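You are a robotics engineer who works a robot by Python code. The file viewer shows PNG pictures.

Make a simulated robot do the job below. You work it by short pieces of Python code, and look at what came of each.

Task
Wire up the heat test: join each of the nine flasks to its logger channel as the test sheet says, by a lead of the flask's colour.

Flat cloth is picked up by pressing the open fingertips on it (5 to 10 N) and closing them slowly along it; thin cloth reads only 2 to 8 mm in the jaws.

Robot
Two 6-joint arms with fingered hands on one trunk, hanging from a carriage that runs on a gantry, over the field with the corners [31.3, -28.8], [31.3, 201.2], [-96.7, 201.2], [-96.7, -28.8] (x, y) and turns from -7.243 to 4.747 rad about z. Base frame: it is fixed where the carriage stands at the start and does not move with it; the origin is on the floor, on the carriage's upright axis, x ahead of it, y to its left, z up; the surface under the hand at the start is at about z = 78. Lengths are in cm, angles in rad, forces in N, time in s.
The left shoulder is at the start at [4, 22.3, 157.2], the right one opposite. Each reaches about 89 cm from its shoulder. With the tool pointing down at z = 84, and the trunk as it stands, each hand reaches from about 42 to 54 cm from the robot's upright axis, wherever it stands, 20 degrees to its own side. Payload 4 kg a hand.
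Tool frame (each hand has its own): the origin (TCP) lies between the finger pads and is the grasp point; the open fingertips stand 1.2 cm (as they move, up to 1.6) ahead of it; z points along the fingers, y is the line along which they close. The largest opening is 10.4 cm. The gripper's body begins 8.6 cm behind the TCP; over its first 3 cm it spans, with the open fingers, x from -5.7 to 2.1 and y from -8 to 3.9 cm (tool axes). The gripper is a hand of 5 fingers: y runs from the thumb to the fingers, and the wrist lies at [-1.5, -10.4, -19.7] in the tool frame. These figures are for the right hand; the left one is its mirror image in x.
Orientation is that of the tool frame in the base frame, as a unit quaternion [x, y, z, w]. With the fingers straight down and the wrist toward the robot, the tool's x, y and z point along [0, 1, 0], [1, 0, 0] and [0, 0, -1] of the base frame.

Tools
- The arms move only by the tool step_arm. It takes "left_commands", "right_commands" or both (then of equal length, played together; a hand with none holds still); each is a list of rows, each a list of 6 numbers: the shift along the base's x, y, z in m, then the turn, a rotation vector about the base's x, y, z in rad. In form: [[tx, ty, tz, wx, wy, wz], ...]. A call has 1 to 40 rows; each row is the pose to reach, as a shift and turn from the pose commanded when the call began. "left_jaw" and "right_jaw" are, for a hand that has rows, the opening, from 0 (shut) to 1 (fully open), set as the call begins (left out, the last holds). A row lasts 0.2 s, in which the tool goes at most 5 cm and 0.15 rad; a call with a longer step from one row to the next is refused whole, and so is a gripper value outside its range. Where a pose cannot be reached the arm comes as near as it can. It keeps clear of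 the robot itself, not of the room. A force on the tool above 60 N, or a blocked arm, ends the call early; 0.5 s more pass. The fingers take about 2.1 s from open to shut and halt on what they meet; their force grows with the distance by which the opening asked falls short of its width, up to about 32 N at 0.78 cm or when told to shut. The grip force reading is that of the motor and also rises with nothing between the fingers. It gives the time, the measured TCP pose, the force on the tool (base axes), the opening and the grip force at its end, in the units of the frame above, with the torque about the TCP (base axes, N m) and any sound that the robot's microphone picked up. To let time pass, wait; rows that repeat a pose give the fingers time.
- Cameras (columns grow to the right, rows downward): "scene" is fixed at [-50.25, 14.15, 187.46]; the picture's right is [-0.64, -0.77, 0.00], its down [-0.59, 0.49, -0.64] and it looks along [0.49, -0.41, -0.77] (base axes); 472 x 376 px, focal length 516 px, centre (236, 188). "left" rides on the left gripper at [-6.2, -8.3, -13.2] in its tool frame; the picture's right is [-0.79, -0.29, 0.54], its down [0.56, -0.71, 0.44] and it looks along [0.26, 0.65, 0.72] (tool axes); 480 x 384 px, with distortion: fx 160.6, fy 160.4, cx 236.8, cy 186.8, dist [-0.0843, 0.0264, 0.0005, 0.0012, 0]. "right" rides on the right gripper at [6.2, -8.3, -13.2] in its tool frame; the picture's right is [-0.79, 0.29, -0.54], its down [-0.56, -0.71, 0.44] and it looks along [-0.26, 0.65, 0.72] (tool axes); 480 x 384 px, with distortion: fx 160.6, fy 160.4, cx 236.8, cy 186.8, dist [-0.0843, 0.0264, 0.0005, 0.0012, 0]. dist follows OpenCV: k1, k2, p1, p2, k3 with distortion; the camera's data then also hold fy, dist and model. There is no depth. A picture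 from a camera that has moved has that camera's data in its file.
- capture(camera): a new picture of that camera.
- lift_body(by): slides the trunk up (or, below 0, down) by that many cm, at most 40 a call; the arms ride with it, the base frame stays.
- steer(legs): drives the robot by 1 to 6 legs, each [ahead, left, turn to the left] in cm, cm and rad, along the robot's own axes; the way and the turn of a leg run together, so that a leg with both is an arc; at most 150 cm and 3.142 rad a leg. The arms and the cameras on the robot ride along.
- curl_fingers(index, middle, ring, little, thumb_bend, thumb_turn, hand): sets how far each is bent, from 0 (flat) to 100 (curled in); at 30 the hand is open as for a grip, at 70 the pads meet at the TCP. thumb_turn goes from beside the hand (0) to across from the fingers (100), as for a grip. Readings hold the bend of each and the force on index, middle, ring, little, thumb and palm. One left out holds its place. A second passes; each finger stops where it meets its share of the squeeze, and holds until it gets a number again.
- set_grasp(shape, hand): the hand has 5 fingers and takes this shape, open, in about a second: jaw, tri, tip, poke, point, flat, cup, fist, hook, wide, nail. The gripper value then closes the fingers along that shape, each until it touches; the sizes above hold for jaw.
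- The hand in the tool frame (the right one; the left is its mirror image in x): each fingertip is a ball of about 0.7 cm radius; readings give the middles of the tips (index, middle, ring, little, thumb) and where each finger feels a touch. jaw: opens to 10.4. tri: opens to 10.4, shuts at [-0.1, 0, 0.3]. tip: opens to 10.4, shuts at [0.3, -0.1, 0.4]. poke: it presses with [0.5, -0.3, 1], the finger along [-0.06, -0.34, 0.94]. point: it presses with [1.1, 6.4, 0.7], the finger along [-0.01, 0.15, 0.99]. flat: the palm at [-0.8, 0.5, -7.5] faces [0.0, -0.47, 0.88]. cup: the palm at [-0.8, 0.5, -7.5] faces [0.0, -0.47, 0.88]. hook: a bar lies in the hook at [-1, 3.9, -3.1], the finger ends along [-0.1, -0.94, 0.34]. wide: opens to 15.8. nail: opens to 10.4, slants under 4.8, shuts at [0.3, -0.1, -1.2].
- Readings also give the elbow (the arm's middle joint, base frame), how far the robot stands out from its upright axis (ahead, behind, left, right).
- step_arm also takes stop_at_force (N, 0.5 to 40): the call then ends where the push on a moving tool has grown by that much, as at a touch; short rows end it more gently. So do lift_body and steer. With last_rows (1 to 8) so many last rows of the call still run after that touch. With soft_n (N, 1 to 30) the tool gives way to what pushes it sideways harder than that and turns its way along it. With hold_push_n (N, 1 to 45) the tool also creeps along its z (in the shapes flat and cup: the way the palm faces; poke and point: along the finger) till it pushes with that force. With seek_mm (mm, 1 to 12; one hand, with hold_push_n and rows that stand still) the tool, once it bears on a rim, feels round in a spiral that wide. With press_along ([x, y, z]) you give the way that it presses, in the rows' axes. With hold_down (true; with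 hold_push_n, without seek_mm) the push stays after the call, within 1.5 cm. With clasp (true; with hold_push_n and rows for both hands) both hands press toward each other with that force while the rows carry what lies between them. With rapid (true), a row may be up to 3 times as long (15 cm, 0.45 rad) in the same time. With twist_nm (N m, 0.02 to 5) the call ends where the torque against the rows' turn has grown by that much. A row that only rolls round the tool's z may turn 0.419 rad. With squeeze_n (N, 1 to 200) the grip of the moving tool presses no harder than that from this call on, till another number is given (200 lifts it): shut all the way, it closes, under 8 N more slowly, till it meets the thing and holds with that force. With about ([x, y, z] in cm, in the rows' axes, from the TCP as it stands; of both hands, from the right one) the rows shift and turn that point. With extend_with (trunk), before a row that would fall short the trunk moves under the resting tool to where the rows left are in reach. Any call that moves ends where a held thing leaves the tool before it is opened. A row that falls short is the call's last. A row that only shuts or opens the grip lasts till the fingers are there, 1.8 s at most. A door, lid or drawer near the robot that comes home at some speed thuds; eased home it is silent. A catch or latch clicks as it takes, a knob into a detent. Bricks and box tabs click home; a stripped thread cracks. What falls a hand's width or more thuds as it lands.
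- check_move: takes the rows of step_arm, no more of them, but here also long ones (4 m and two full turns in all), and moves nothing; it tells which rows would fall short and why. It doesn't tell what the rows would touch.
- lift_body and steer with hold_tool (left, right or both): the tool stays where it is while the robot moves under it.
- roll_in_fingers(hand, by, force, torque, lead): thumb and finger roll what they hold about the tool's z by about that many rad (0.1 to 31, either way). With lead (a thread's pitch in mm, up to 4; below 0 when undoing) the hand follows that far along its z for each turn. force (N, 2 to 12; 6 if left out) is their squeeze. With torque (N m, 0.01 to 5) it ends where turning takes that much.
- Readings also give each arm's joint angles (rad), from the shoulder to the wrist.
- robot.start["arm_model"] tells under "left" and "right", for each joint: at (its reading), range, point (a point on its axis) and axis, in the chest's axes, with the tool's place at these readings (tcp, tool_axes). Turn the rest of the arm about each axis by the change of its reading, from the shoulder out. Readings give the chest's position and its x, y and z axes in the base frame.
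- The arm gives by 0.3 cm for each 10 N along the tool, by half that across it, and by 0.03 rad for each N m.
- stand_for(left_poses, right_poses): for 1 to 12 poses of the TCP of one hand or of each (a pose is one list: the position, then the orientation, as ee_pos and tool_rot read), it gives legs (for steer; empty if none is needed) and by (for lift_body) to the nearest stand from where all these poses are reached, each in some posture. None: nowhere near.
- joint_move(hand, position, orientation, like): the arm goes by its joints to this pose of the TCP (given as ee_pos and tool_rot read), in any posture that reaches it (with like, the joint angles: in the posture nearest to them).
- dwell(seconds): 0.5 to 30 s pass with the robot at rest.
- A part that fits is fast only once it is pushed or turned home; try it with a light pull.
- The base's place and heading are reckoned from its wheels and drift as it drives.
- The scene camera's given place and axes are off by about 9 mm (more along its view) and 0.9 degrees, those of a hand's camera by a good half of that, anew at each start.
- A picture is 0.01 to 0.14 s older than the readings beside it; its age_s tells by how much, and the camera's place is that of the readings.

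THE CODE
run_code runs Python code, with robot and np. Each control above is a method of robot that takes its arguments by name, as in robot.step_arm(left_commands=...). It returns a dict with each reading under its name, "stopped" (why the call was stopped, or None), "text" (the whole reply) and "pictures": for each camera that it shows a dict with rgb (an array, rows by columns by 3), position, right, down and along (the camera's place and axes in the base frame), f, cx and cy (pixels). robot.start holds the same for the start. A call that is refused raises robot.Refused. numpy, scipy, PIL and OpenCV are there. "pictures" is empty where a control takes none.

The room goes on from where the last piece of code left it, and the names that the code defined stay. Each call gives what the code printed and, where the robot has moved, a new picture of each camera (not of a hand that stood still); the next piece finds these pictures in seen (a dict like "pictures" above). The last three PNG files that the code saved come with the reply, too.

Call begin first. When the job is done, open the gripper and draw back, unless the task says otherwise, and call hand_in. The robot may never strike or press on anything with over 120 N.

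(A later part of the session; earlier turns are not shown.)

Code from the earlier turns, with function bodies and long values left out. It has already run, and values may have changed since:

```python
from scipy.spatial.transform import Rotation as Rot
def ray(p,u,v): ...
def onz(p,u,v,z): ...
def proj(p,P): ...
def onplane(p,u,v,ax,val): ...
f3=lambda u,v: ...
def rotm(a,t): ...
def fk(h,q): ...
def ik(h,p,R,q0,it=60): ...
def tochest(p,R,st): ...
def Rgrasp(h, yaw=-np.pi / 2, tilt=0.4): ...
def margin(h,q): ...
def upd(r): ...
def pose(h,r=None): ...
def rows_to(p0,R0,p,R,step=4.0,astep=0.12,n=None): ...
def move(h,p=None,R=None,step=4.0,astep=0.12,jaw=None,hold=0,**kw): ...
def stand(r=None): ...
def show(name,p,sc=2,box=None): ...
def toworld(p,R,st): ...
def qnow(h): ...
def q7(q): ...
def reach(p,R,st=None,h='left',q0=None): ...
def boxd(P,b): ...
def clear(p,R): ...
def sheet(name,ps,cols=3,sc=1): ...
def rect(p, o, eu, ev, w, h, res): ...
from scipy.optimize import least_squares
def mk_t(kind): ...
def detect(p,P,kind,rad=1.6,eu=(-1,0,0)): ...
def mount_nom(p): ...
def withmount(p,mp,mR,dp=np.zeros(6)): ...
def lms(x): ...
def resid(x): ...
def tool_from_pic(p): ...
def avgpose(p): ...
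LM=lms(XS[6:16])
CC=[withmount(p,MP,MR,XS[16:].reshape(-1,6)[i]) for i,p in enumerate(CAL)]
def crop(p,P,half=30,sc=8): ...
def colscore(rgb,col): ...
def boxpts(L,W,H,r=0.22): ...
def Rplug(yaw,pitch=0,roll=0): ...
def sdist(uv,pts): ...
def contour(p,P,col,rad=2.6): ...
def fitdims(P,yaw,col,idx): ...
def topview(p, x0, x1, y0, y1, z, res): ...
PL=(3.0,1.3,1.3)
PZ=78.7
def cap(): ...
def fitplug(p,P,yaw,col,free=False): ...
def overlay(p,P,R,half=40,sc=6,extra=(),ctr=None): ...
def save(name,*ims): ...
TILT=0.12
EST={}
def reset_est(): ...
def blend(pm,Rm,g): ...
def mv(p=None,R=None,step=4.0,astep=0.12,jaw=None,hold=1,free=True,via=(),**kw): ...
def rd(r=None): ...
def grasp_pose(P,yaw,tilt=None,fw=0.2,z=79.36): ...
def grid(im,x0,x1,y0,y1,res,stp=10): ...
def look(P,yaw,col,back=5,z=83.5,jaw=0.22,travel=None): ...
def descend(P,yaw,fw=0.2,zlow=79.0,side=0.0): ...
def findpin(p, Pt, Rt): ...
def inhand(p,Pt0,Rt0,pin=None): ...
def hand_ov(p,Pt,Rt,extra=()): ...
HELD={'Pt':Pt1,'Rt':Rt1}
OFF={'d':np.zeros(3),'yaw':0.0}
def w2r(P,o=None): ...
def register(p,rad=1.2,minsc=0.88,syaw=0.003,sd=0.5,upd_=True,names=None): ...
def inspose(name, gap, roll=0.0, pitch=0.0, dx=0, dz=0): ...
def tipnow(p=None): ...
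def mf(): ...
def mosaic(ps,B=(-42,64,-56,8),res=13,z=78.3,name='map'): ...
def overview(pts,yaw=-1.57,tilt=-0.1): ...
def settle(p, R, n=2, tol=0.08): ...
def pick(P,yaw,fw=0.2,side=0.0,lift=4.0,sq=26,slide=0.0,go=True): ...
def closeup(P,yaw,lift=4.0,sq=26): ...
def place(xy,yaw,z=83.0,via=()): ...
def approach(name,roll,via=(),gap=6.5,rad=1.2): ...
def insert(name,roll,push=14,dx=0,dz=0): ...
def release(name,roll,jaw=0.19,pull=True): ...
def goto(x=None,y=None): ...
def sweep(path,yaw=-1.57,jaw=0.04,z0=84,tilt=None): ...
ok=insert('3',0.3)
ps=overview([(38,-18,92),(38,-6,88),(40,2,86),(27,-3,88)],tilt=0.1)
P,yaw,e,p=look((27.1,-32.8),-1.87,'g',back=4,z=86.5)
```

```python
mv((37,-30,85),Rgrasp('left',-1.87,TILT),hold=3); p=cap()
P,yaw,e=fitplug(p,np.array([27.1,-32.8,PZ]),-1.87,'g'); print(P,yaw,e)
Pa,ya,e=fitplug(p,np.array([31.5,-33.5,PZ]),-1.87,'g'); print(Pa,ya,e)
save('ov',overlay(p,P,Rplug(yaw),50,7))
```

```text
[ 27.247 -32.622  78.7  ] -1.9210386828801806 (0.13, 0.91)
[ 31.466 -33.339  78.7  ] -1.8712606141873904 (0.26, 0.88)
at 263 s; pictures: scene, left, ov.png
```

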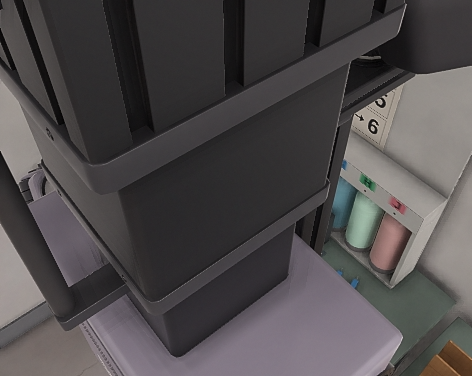

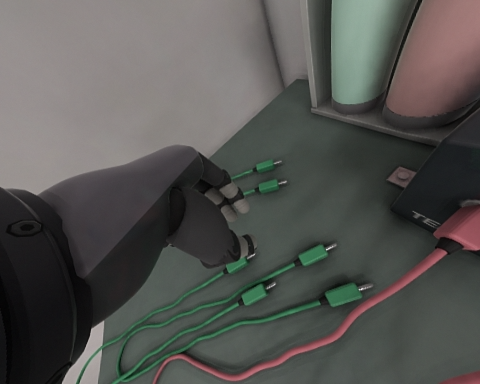

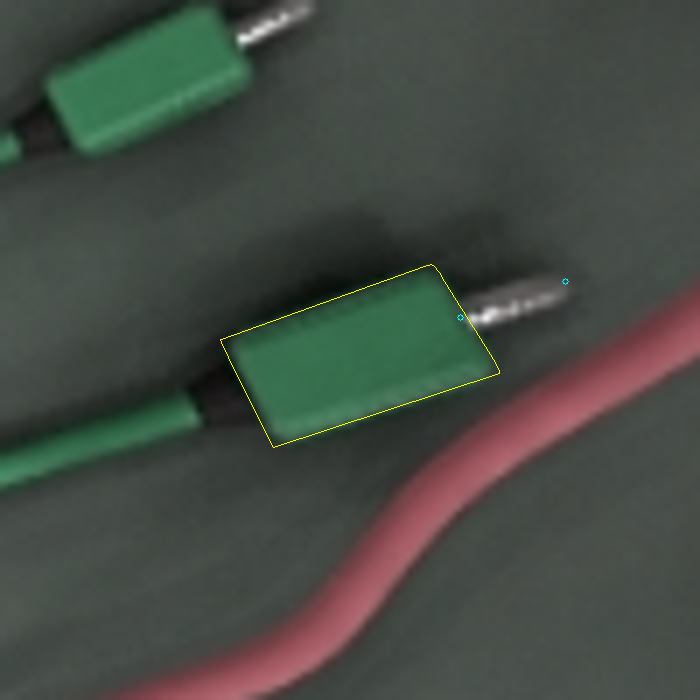

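```python
mv((31,-32.5,84),hold=0)
ok=pick(P,yaw,fw=0.28,side=-0.2,slide=2.2,lift=8); print(ok)
```

```text
STOPPED: stopped in row 9 (left hand): the force on the tool changed by as much as was asked; the commanded pose now lies on the row's line, as far along as the tool got
down at [ 27.234 -32.281  79.448] err [ 0.025  0.011 -0.091] None
t 274.2 pos [27.06, -32.07, 87.46] F [-0.8, -0.2, -1.2] T [-0.01, 0.02, -0.01] w 0.3 ff [14.6, 12.9, 0.0, 0.1, 27.5, 0.1] []
[[-0.61, 0.96, 0.47], [1.08, 1.01, 0.38], [2.79, -0.53, -6.59], [4.25, -0.68, -7.07], [0.18, -1.13, 0.27]] [[-0.53, 0.45, 0.48], [0.95, 0.55, 0.42], None, None, [0.18, -0.82, 0.28]]
inhand d [-0.226 -0.184  0.01  -0.003  0.014] res [ 0.8  2.2 -1.4  0.   0.7 -0.1 -1.5  0.1  0.4] pin ref 0 tip [-2.873 -0.082  1.068]
False
at 274 s; pictures: scene, left, held.png
```

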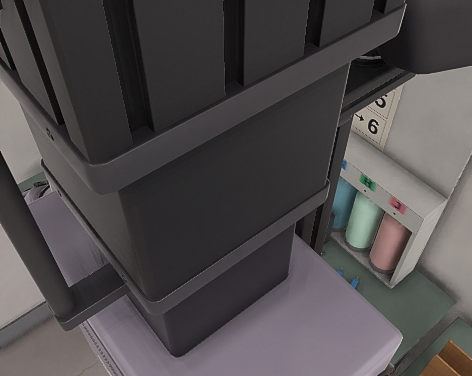

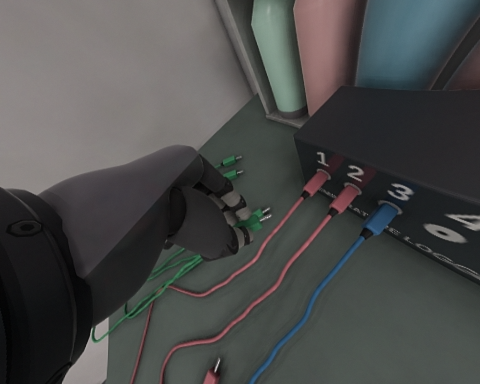

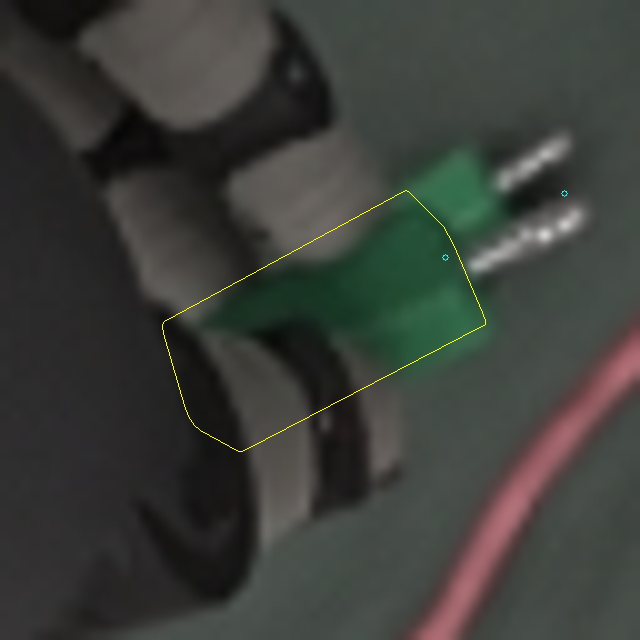

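```python
place((13.3,-34.5),-1.8,z=86,via=[((24,-30,90),None),((15,-32,90),None)])
P,yaw,e,p=look((13.3,-34.8),-1.85,'g',back=4,z=84.5); mosaic([p],B=(-5,45,-42,-15),res=22)
```

```text
STOPPED: stopped in row 6 (left hand): the force on the tool changed by as much as was asked; the commanded pose now lies on the row's line, as far along as the tool got
t 280.5 pos [13.44, -34.7, 79.46] F [0.2, 0.6, 0.1] T [0.02, 0.0, 0.0] w 0.27 ff [14.7, 13.0, 0.0, 0.0, 27.9, 0.0] []
plug [ 13.463 -34.548  78.7  ] -2.043 (0.23, 0.9)
at 285 s; pictures: scene, left, ov.png, map.png
```

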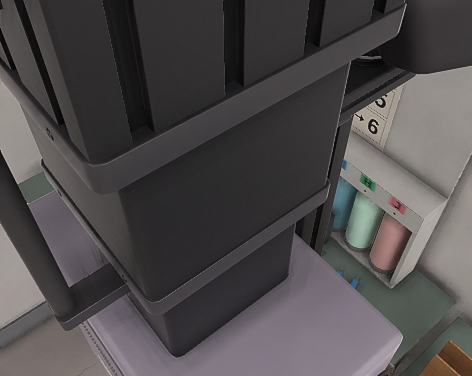

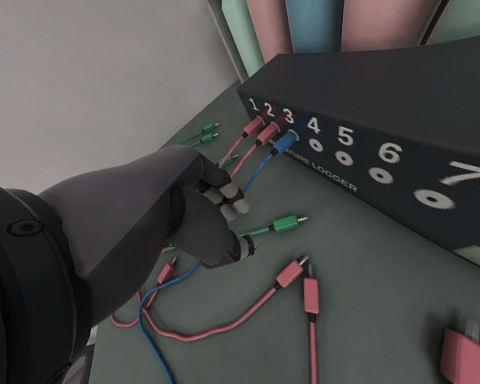

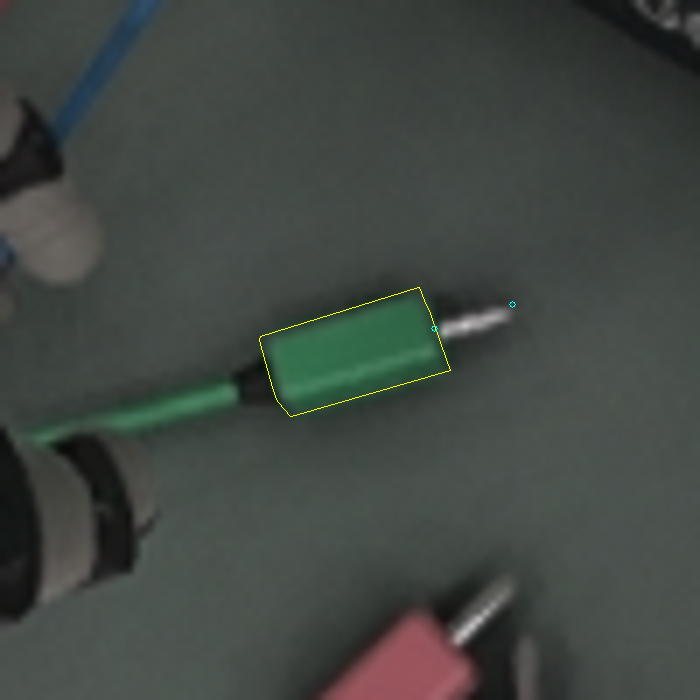

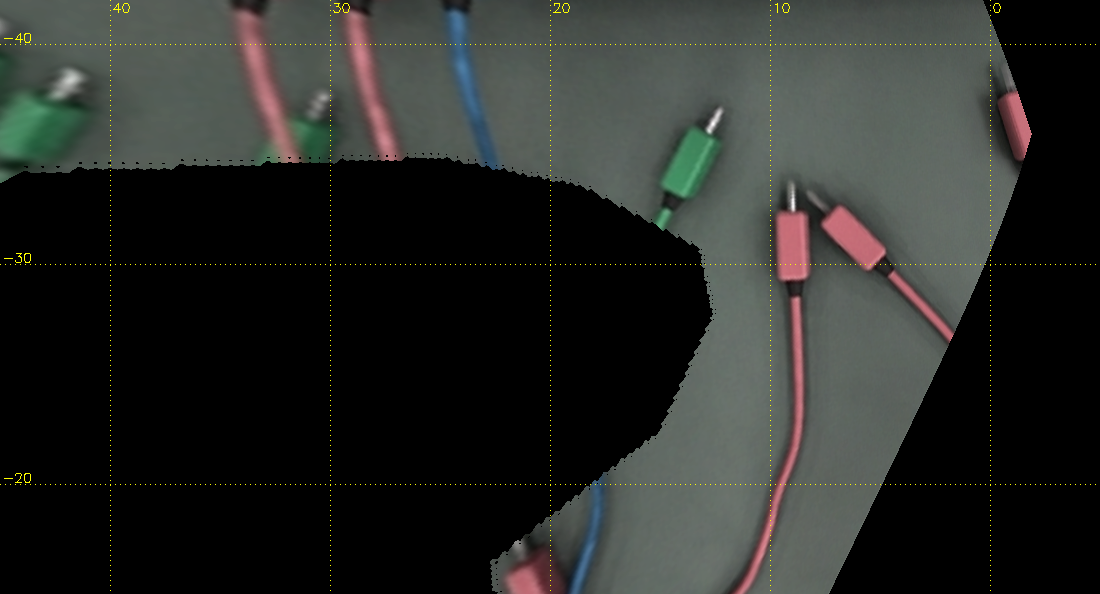

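```python
def fit6(ps,P,yaw,col):
    cs=[(p,contour(p,P,col)) for p in ps]; cs=[c for c in cs if c[1] is not None]; B0=boxpts(*PL)
    def f(x):
        B=B0@Rplug(*x[3:6]).T+x[:3]
        return np.r_[np.concatenate([sdist(proj(p,B),c) for p,c in cs])]
    def g(x): return np.r_[f(x),(B0@Rplug(*x[3:6]).T+x[:3])[:,2].min()*3-78.05*3]
    so=least_squares(g,np.r_[P,yaw,0.01,0.01],loss='cauchy',f_scale=1.0)
    so=least_squares(g,so.x,loss='cauchy',f_scale=0.35); e=np.abs(f(so.x))
    print('fit6',so.x,np.median(e).round(2),(e<0.6).mean().round(2)); return so.x
pa=p
mv((21,-31,87),Rgrasp('left',-2.05,TILT),hold=3,via=[((14.5,-31,87),None)]); pb=cap()
x=fit6([pa,pb],P,yaw,'g')
save('ov',overlay(pa,x[:3],Rplug(*x[3:]),30,10),overlay(pb,x[:3],Rplug(*x[3:]),30,10))
```

```text
fit6 [ 13.42  -34.604  78.725  -2.055   0.041   0.034] 0.15 0.86
at 286 s; pictures: scene, left, ov.png
```

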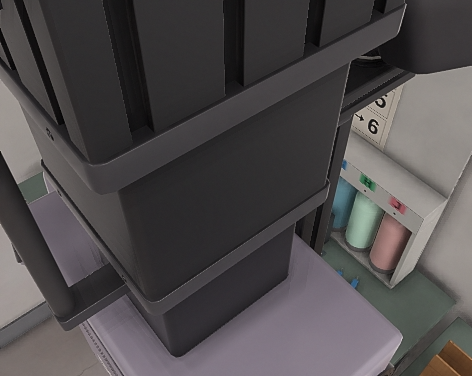

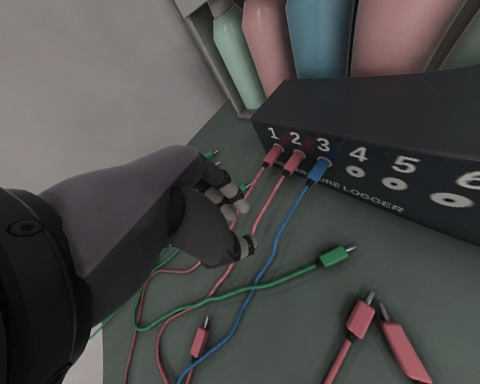

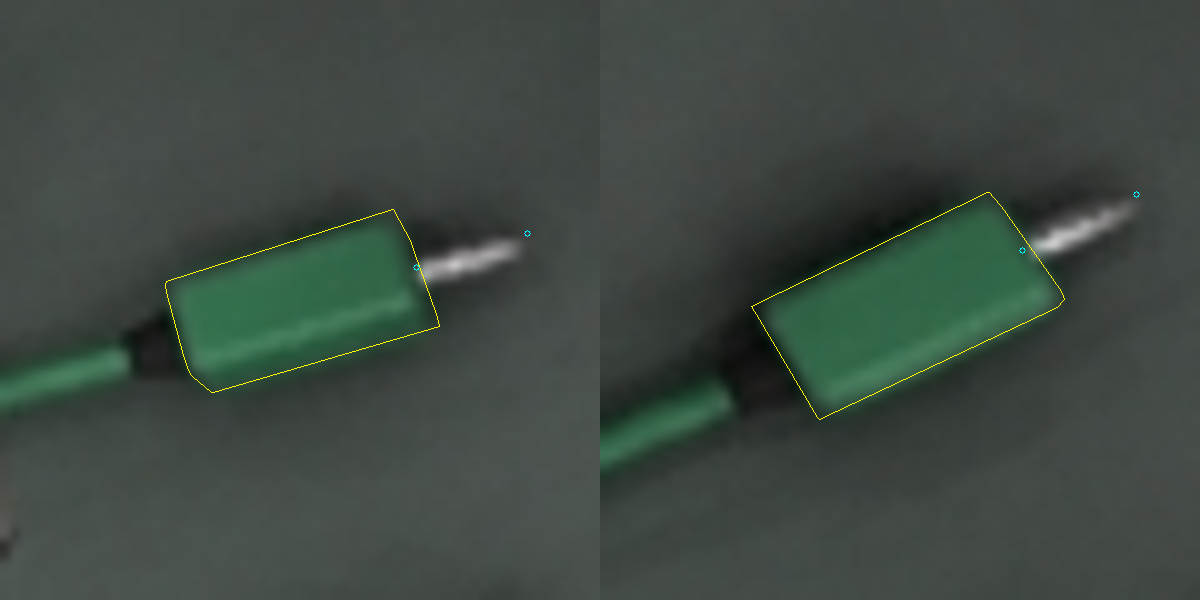

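```python
def pick(P,yaw,fw=0.28,side=0.0,lift=4.0,sq=26,slide=0.0,go=True,zmax=79.6):
    g,R=grasp_pose(P,yaw,fw=fw); g=g+R[:,1]*side
    if slide:
        mv(g+[0,0,3.0]+R[:,1]*slide,R,hold=0); mv(g+[0,0,1.35]+R[:,1]*slide,R,step=0.6,hold=0,stop_at_force=3)
        mv(g+[0,0,1.35],R,step=0.5,hold=2,stop_at_force=3)
    else:
        mv(g+[0,0,1.35],R,hold=3,via=[(g+[0,0,3.5],R)])
    q=cap(); EST['p']=q['tp']*0.7+EST['p']*0.3
    g2=g.copy(); g2[2]=78.9
    r=mv(g2,R,step=0.2,stop_at_force=3.0,hold=0,via=[(g+[0,0,1.1],R)])
    q=cap(); print('down at',q['tp'],'err',R.T@(q['tp']-g),r.get('left_touch'))
    if not go or q['tp'][2]>zmax:
        print('NOT CLOSED'); save('ov2',overlay(q,P,Rplug(yaw),40,10)); return False
    f=np.array([np.cos(yaw),np.sin(yaw),0]); ea=(g-q['tp'])@f; dz=min(0,79.26-q['tp'][2])
    if abs(ea)>0.08 or dz<-0.05:
        r=mv(EST['p']+f*ea*0.7+[0,0,dz],hold=2,free=False); print('  adj',r['left_ee_pos'],mf(),r.get('left_touch'))
    return closeup(P,yaw,lift,sq)
mv((15,-33,86),hold=0)
P=np.array([13.43,-34.6,PZ]); yaw=-2.06
ok=pick(P,yaw); print(ok)
if ok: p=approach('4',0.3,via=[((13.3,-34,86),None)])
```

```text
STOPPED: stopped in row 10 (left hand): the force on the tool changed by as much as was asked; the commanded pose now lies on the row's line, as far along as the tool got
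down at [ 13.644 -34.347  79.267] err [0.055 0.01  0.087] [None, [1.37, 1.66, 1.12], None, None, None]
t 294.2 pos [13.59, -34.22, 83.2] F [0.1, 0.7, -0.3] T [0.02, 0.0, 0.02] w 0.63 ff [13.3, 11.8, 0.0, 0.0, 25.0, 0.1] []
[[-0.6, 1.02, 0.43], [1.01, 1.06, 0.35], [2.81, -0.53, -6.53], [4.31, -0.7, -7.04], [-0.09, -1.25, 0.2]] [[-0.63, 0.6, 0.41], [0.96, 0.52, 0.29], None, None, [0.14, -0.7, 0.25]]
inhand d [-0.122 -0.06   0.007 -0.017  0.002] res [ 0.4 -0.1  0.1  0.   0.2 -0.3 -0.8  0.1  0. ] pin ref 35 tip [-2.866 -0.15   0.935]
True
reg ['4', '5', '6'] d [-0.034 -0.004 -0.037] yaw -0.0013 rms 0.05
t 296.3 pos [15.43, -33.17, 84.77] F [0.4, 0.2, -0.7] T [0.04, 0.02, 0.03] w 0.63 ff [13.1, 11.6, 0.0, 0.0, 24.7, 0.0] []
at 296 s; pictures: scene, left, held.png, app.png
```

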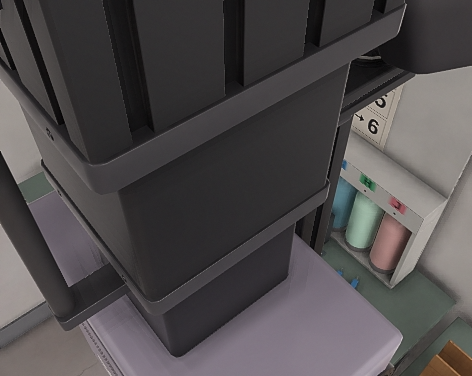

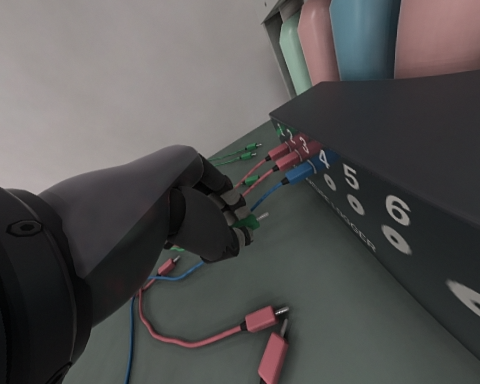

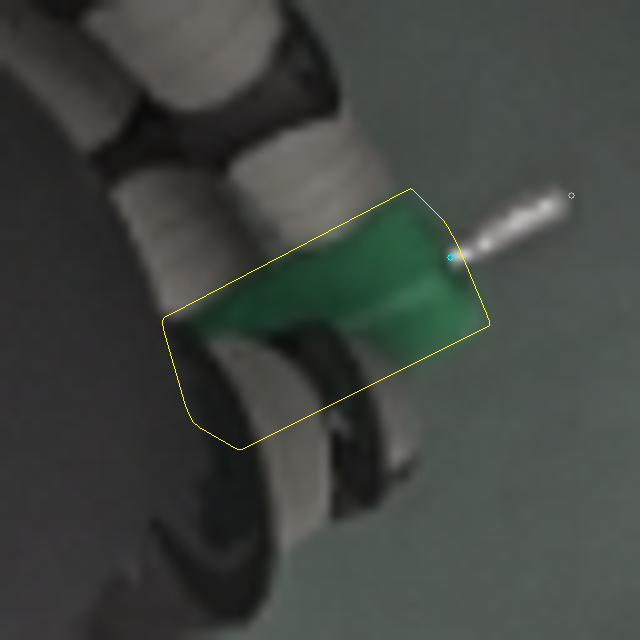

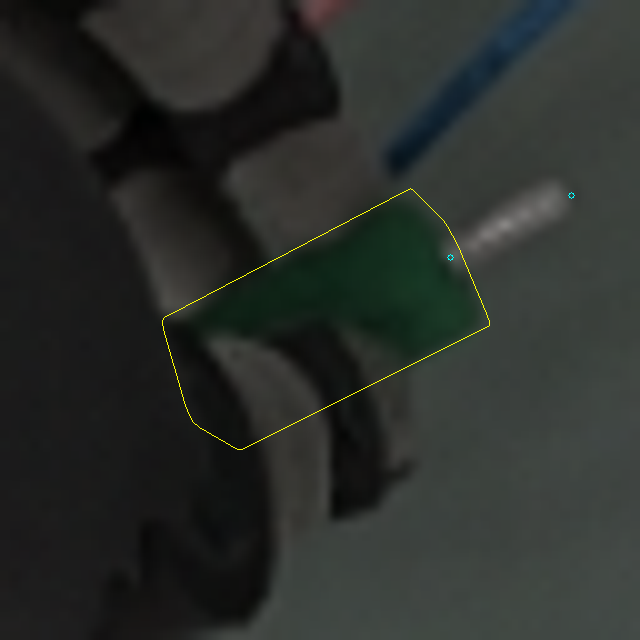

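```python
ok=insert('4',0.3); print(ok)
if ok and release('4',0.3):
    mv(EST['p']+[0,0,7])
    ps=overview([(20,-22,92),(5,-23,92)],tilt=0.1); sheet('ovw',ps,2,1.9)
```

```text
tip-socket [ 0.049  0.587 -0.055]
STOPPED: stopped in row 12 (left hand): the force on the tool changed by as much as was asked; the commanded pose now lies on the row's line, as far along as the tool got
touch at [-0.031 -0.492 -0.021] [[-0.55, 0.59, 0.44], [1.01, 0.42, 0.29], None, None, [-0.06, -0.79, 0.18]]
STOPPED: stopped in row 4 (left hand): it sank and bears again, or is held from two sides; the commanded pose is now the measured one
end at [ 0.011 -1.16   0.06 ] heard None None [] [0.84 5.94 1.2 ]
t 305.9 pos [15.46, -41.08, 84.8] F [0.5, 3.2, -0.4] T [0.01, 0.06, -0.03] w 0.67 ff [14.1, 10.8, 0.1, 0.0, 24.5, 0.0] []
False
at 306 s; pictures: scene, left
```

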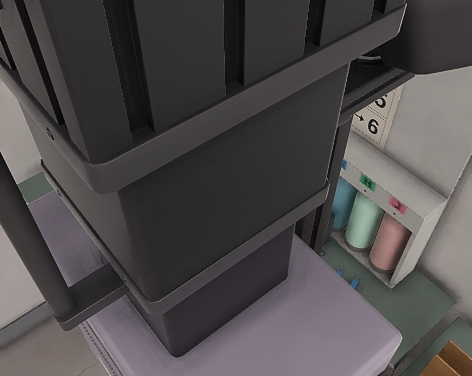

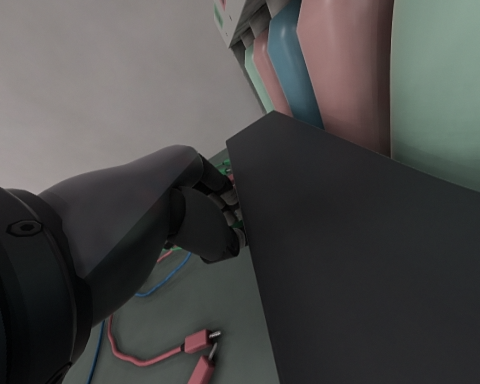

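```python
def pushmore(name,push=18):
    ax=[float(v) for v in rotm([0,0,1],OFF['yaw'])@[0,-1,0]]
    r=upd(robot.step_arm(left_commands=[[0]*6]*10,hold_push_n=push,press_along=ax)); reset_est()
    e=tipnow(cap())-LM[name]; print('end at',e,r.get('heard'),mf(),r.get('left_touch')); rd()
    return 'snap' in r['text']
ok=pushmore('4',18); print(ok)
```

```text
end at [ 0.105 -1.599  0.025] snap [-0.2  13.48  3.97] [[-0.66, 0.47, 0.42], [0.98, 0.55, 0.3], None, None, [0.22, -0.74, 0.18]]
t 308.1 pos [15.35, -41.5, 84.82] F [0.1, 15.9, 5.0] T [-0.01, 0.03, 0.06] w 0.6 ff [15.1, 12.9, 0.1, 0.1, 25.9, 0.1] [('heard', 'snap')]
True
at 308 s; pictures: scene, left
```

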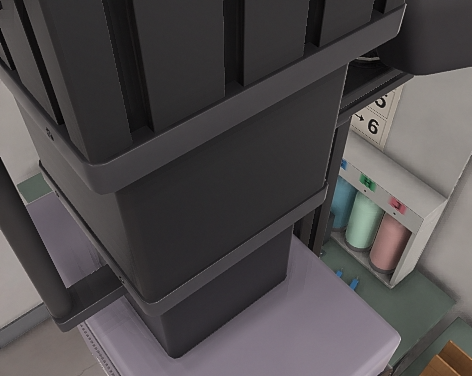

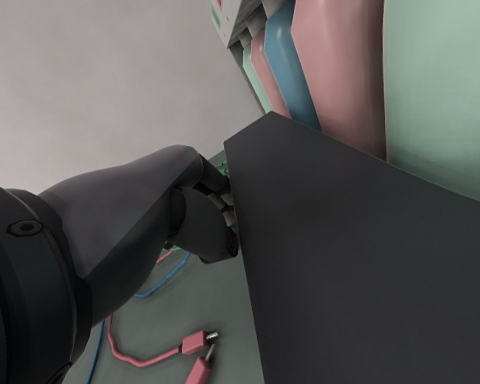

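```python
def ease():
    F=mf(); r=mv(EST['p']+[F[0]*0.02,max(F[1]-5,0)*0.04,F[2]*0.025],hold=4,free=False); reset_est(); print('eased',mf())
ease()
if release('4',0.3):
    mv(EST['p']+[0,0,7])
    ps=overview([(20,-22,92),(5,-23,92)],tilt=0.1); sheet('ovw',ps,2,1.9)
```

```text
eased [-0.57 11.42  1.21]
  off by [ 0.   -0.58  0.09] 0.012
  off by [ 0.   -0.66  0.09] 0.012
  off by [-0.1  -0.75  0.11] 0.012
pull -2.8 moved [-0.1   0.13  0.11] None
press 10.5 None
t 317.9 pos [15.47, -41.27, 84.82] F [-0.3, 0.7, -0.2] T [0.02, -0.03, 0.02] w 2.11 ff [0.1, 0.1, 0.1, 0.1, 0.0, 0.0] []
reg ['5', '6', '7', 'A', 'B'] d [-0.037 -0.009 -0.075] yaw 0.0009 rms 0.05
at 328 s; pictures: scene, left, seat.png, ovw.png
```

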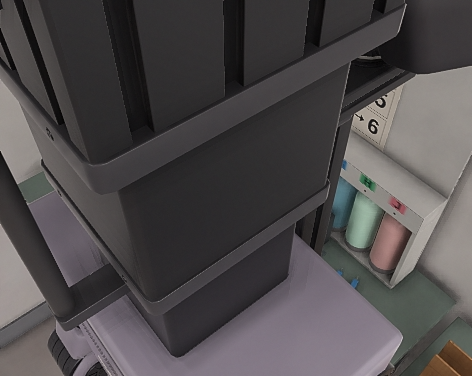

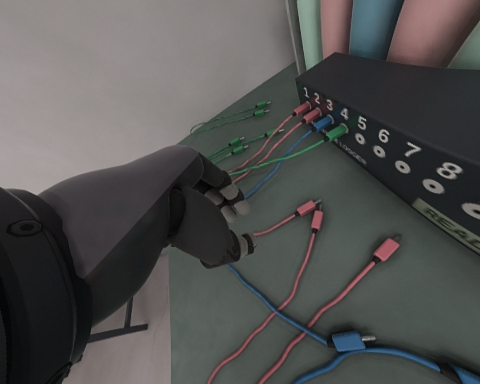

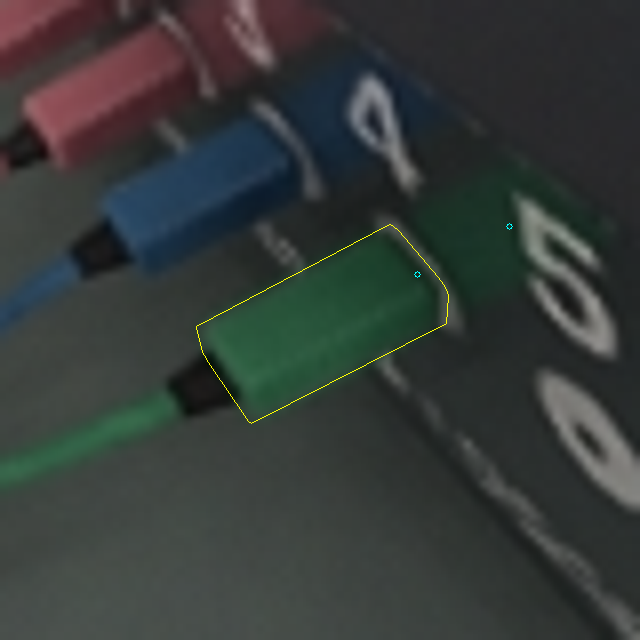

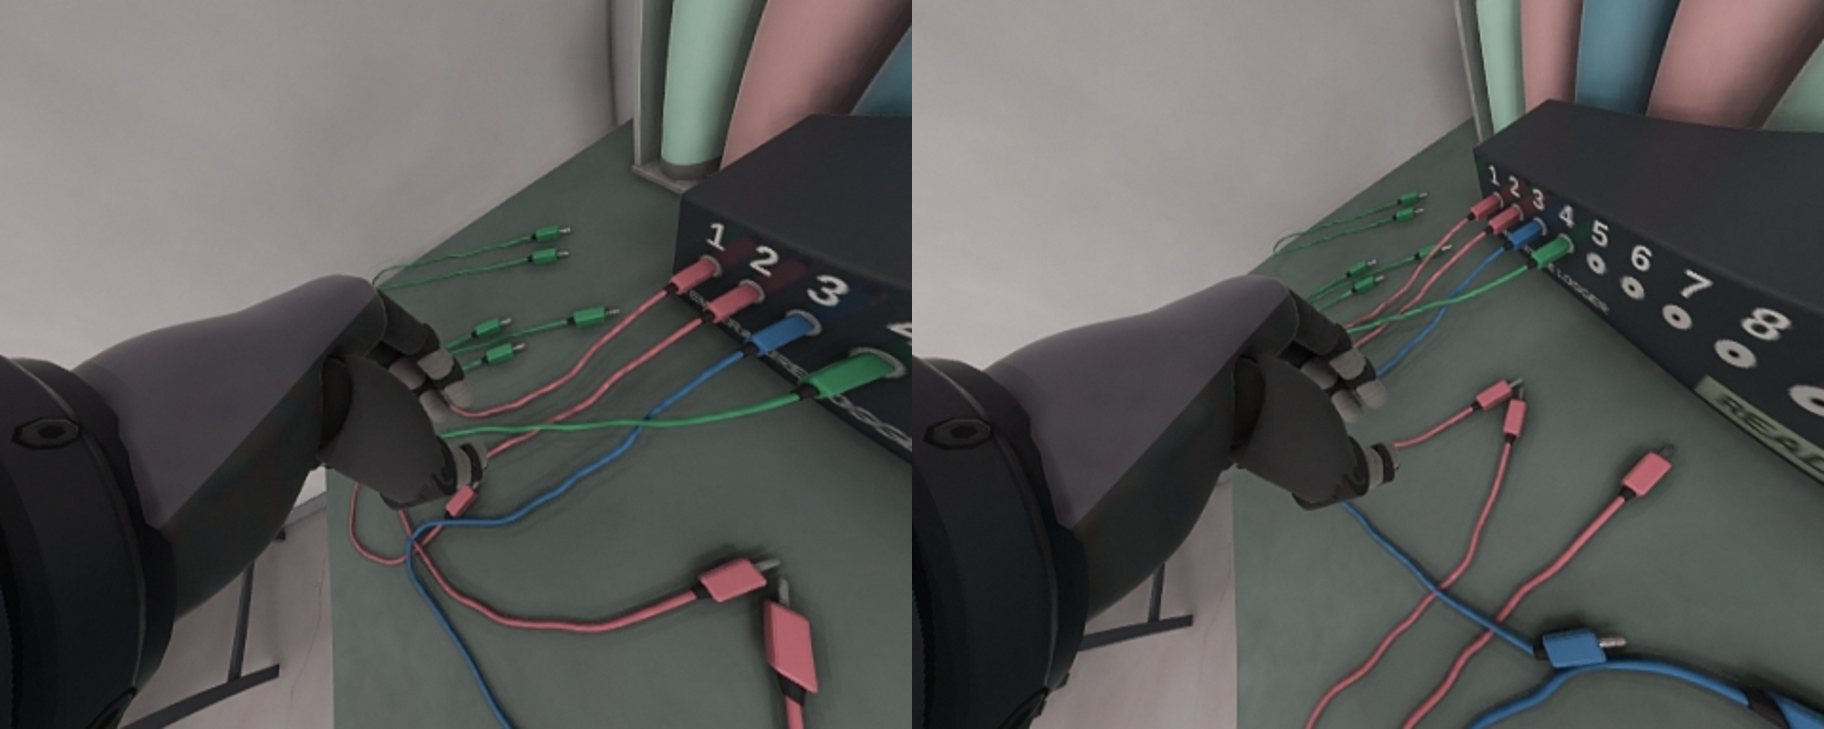

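```python
sweep([(5.9,-25.2),(2.6,-28.6)],yaw=-2.1,tilt=-0.02,z0=85)
P,yaw,e,p=look((9.1,-31),-1.6,'r',z=84.5); mosaic([p],B=(-15,20,-42,-18),res=25)
ims=[]
for yb in (-59,-60,-61,-62):
    a=rect(CC[6],(25,yb,122),(-1,0,0),(0,0,-1),25,16,16).astype(float); b=rect(CC[10],(25,yb,122),(-1,0,0),(0,0,-1),25,16,16).astype(float); c=rect(CC[11],(25,yb,122),(-1,0,0),(0,0,-1),25,16,16).astype(float)
    ims.append(np.stack([a.mean(2),b.mean(2),c.mean(2)],2).astype(np.uint8))
save('board',*ims)
```

```text
STOPPED: stopped in row 8 (left hand): the force on the tool changed by as much as was asked; the commanded pose now lies on the row's line, as far along as the tool got
down 79.33472927172852 None
t 337.0 pos [2.56, -28.51, 79.33] F [0.1, 0.4, 0.3] T [0.0, 0.01, 0.01] w 0.46 ff [0.1, 0.0, 0.1, 0.0, 0.0, 0.0] []
plug [  8.939 -30.855  78.7  ] -1.529 (0.11, 0.94)
at 340 s; pictures: scene, left, ov.png, map.png, board.png
```

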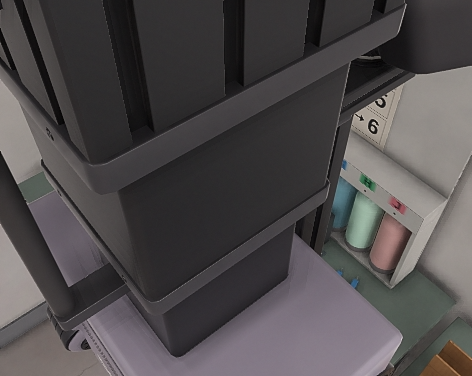

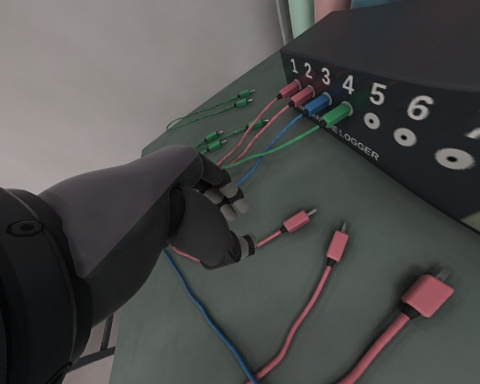

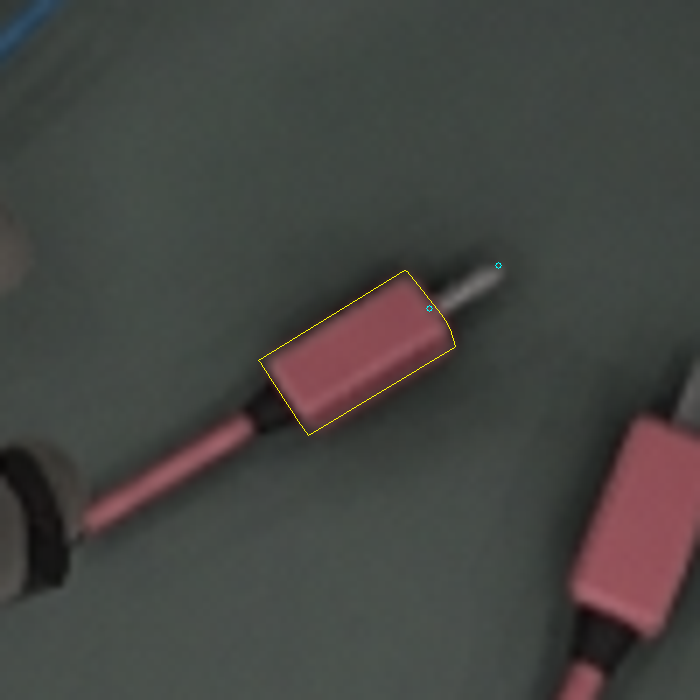

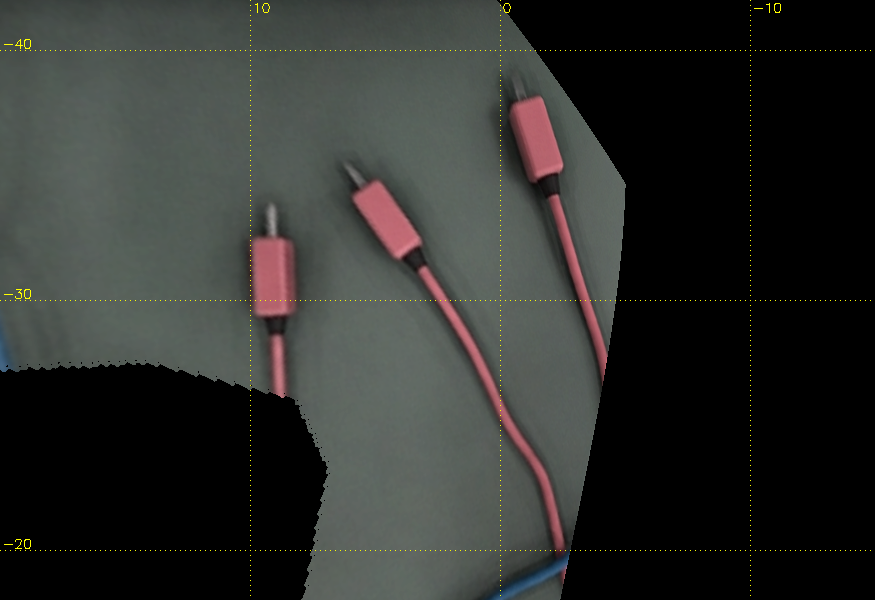

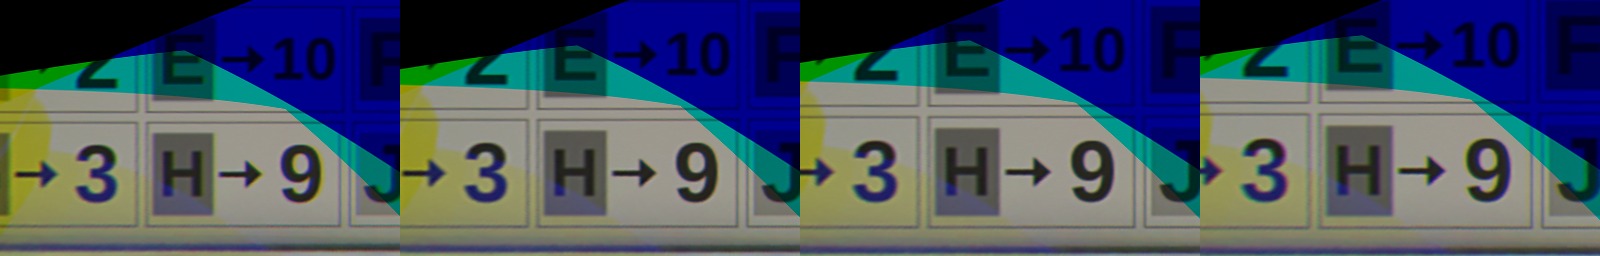

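```python
def pathok(pts):
    q=qnow('left'); pa,Ra=EST['p'],EST['R']; mm=9
    for pb,Rb in pts:
        Rb=Ra if Rb is None else Rb; w=Rot.from_matrix(Rb@Ra.T).as_rotvec()
        for t in np.linspace(0.2,1,5):
            ok,m,q=reach(pa+(np.array(pb)-pa)*t,Rot.from_rotvec(w*t).as_matrix()@Ra,q0=q); mm=min(mm,m if ok else -1)
        pa,Ra=np.array(pb,float),Rb
    return mm
def approach(name,roll,via=(),gap=6.5,rad=1.2,force=None):
    pp,Rp=inspose(name,gap,roll)
    m=pathok(list(via)+[(pp,Rp),inspose(name,-1.4,roll)]); print('path margin',m); assert m>0.1
    if force:
        r=mv(pp,Rp,step=3,hold=0,via=via,stop_at_force=force)
        if r['stopped']: rd(); return None
        via=()
    mv(pp,Rp,step=2.5,hold=3,via=via); p=cap(); o=register(p,rad=rad); rd()
    save('app',hand_ov(p,HELD['Pt'],HELD['Rt'])); return p
ok=pick(P,yaw); print(ok)
if ok: p=approach('D',0.0,via=[((9,-31,90),None),((12,-35,100),None)],force=4)
```

```text
STOPPED: stopped in row 9 (left hand): the force on the tool changed by as much as was asked; the commanded pose now lies on the row's line, as far along as the tool got
down at [  8.932 -30.588  79.317] err [-0.007 -0.055  0.044] [None, [1.44, 1.62, 1.24], None, None, None]
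  adj [8.88, -30.51, 79.35] [ 0.7  -0.03  1.87] [None, [1.38, 1.55, 1.2], None, None, None]
t 348.1 pos [8.99, -30.38, 83.29] F [-0.5, 0.9, -0.5] T [-0.02, 0.03, 0.05] w 0.51 ff [13.2, 12.6, 0.1, 0.0, 25.8, 0.0] []
[[-0.6, 0.95, 0.38], [0.94, 0.89, 0.38], [2.7, -0.51, -6.57], [4.25, -0.66, -7.17], [0.05, -1.22, 0.31]] [[-0.73, 0.58, 0.39], [0.98, 0.46, 0.41], None, None, [0.04, -0.73, 0.37]]
inhand d [ 0.059 -0.135  0.051  0.057  0.019] res [-0.3  0.6 -0.1  0.5  0.4  1.1  0.4  0.5  0.5] pin ref 30 tip [-3.208  0.028  0.89 ]
False
at 348 s; pictures: scene, left, held.png
```

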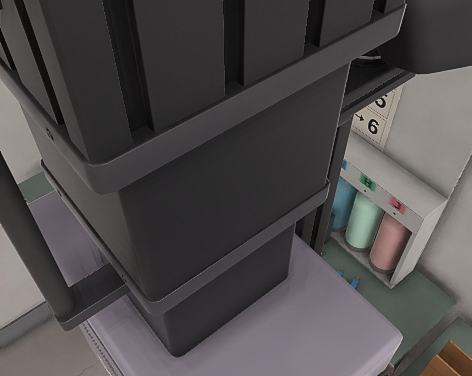

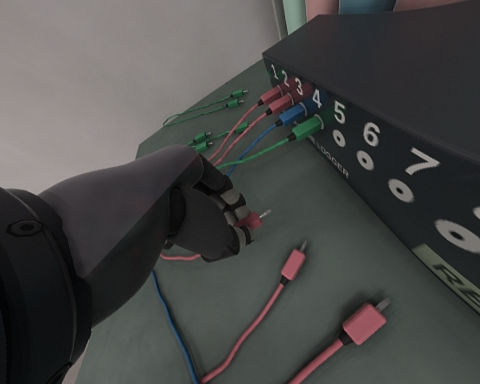

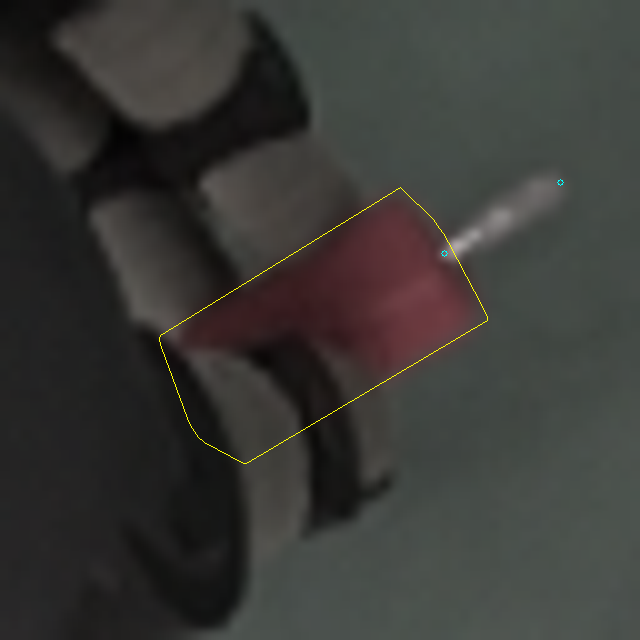

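```python
p=approach('D',0.0,via=[((9,-31,90),None),((12,-35,100),None)],force=4)
```

```text
path margin 0.18
reg ['C', 'D', 'E'] d [-0.009  0.032 -0.035] yaw -0.0011 rms 0.02
t 361.1 pos [18.51, -43.01, 102.42] F [0.6, 0.1, -0.5] T [-0.02, 0.0, -0.01] w 0.52 ff [13.1, 12.5, 0.0, 0.1, 25.7, 0.0] []
at 361 s; pictures: scene, left, app.png
```

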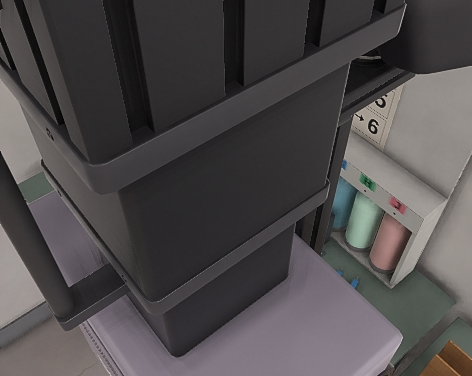

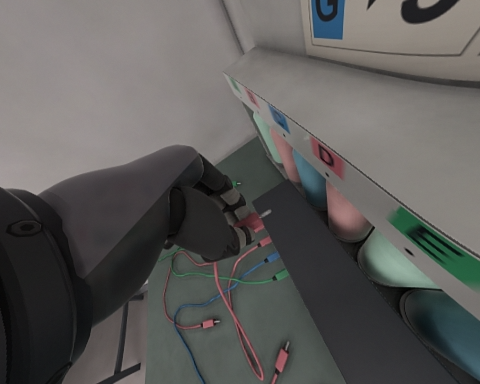

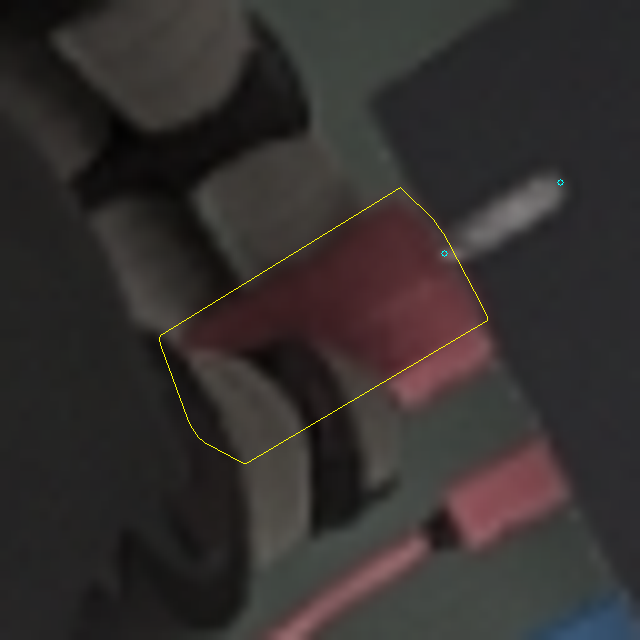

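```python
show('big',p,4,(120,200,360,384))
mosaic([p],B=(-10,45,-45,5),res=18)
```

```text
at 361 s; pictures: big.png, map.png
```

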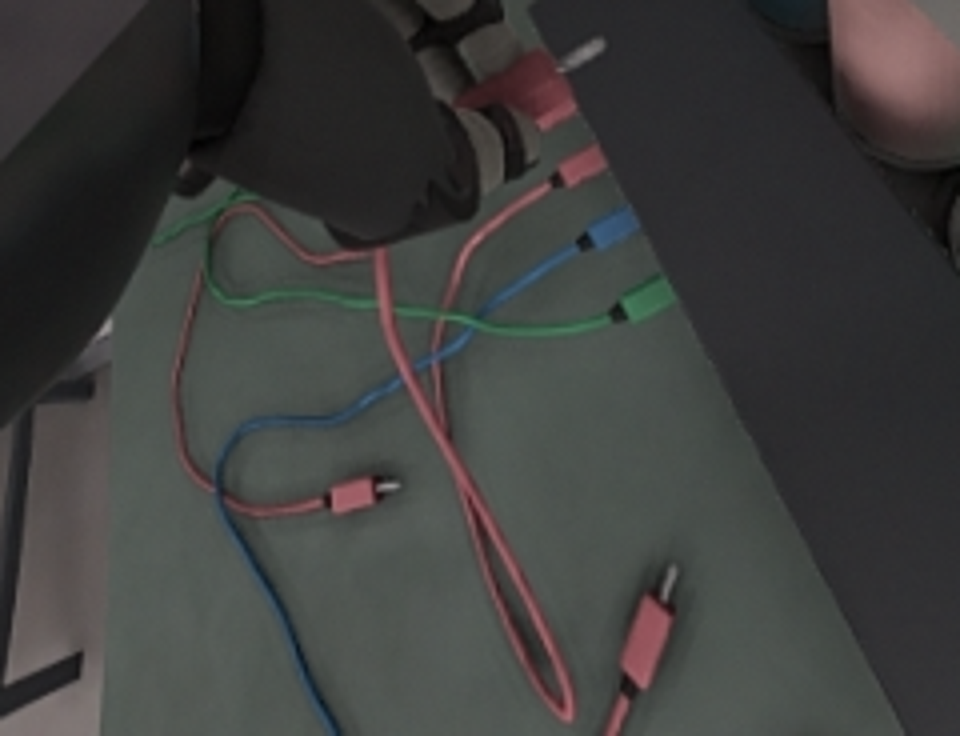

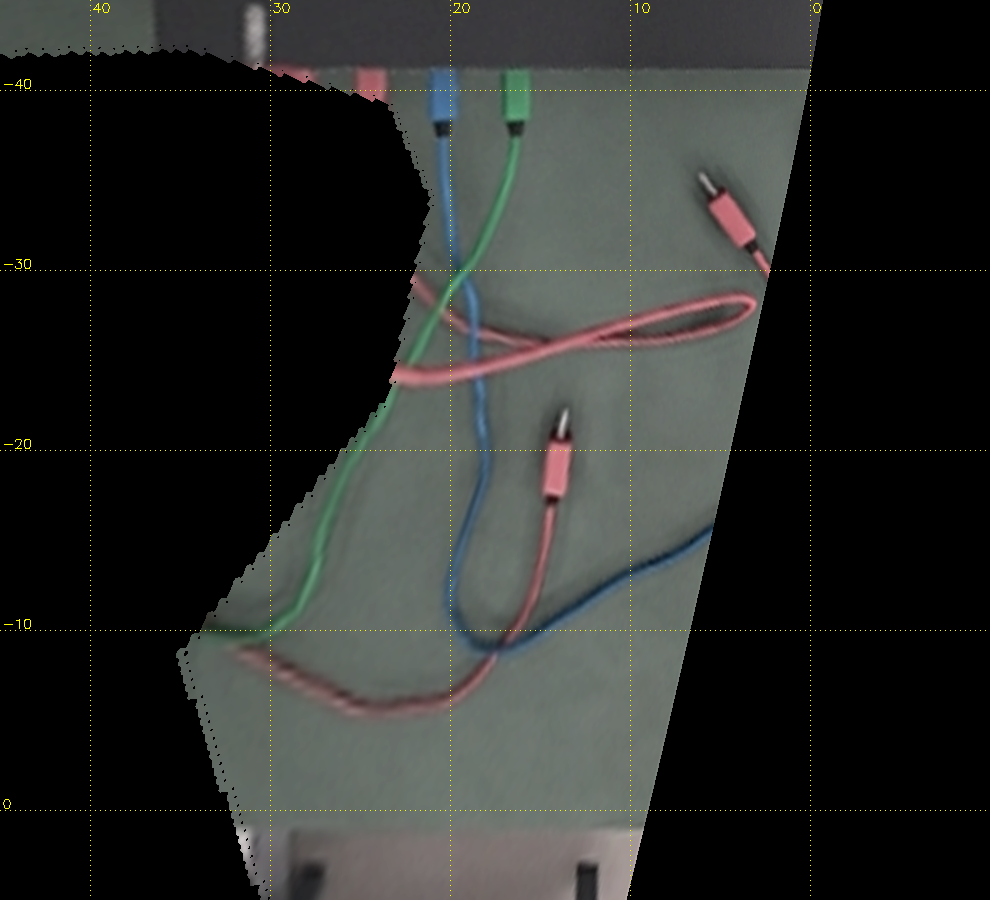

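```python
def full_insert(name,roll):
    ok=insert(name,roll,push=16)
    if not ok:
        e=tipnow(cap())-LM[name]
        if e[1]<-0.6:
            ok=pushmore(name,18)
            if ok: ease()
    print('seated',ok); return ok
ok=full_insert('D',0.0)
if ok and release('D',0.0):
    ps=overview([(14,-33,108),(2,-30,100)],tilt=0.1); sheet('ovw',ps,2,1.9)
```

```text
tip-socket [-0.045  0.634 -0.087]
STOPPED: stopped in row 12 (left hand): the force on the tool changed by as much as was asked; the commanded pose now lies on the row's line, as far along as the tool got
touch at [-0.06  -0.612  0.195] [[-0.78, 0.56, 0.39], [1.02, 0.47, 0.37], None, None, [0.02, -0.77, 0.33]]
STOPPED: stopped in row 4 (left hand): it sank and bears again, or is held from two sides; the commanded pose is now the measured one
end at [ 0.148 -1.555  0.165] heard None snap ['heard: snap'] [0.5  5.53 1.53]
t 373.8 pos [18.54, -51.0, 102.69] F [-0.8, 4.7, 0.8] T [-0.02, 0.0, -0.05] w 0.54 ff [12.2, 12.5, 0.0, 0.0, 25.4, 0.1] [('heard', 'snap')]
seated True
pull -1.7 moved [0.03 0.11 0.  ] None
press 7.1 None
t 380.2 pos [18.6, -50.92, 102.72] F [0.4, 0.2, -0.5] T [0.02, 0.01, 0.0] w 1.97 ff [0.0, 0.0, 0.1, 0.1, 0.1, 0.0] []
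reg ['E'] d [-0.023 -0.002  0.001] yaw -0.0011 rms 0.0
skip (14, -33, 108) 0.0
at 388 s; pictures: scene, left, seat.png, ovw.png
```

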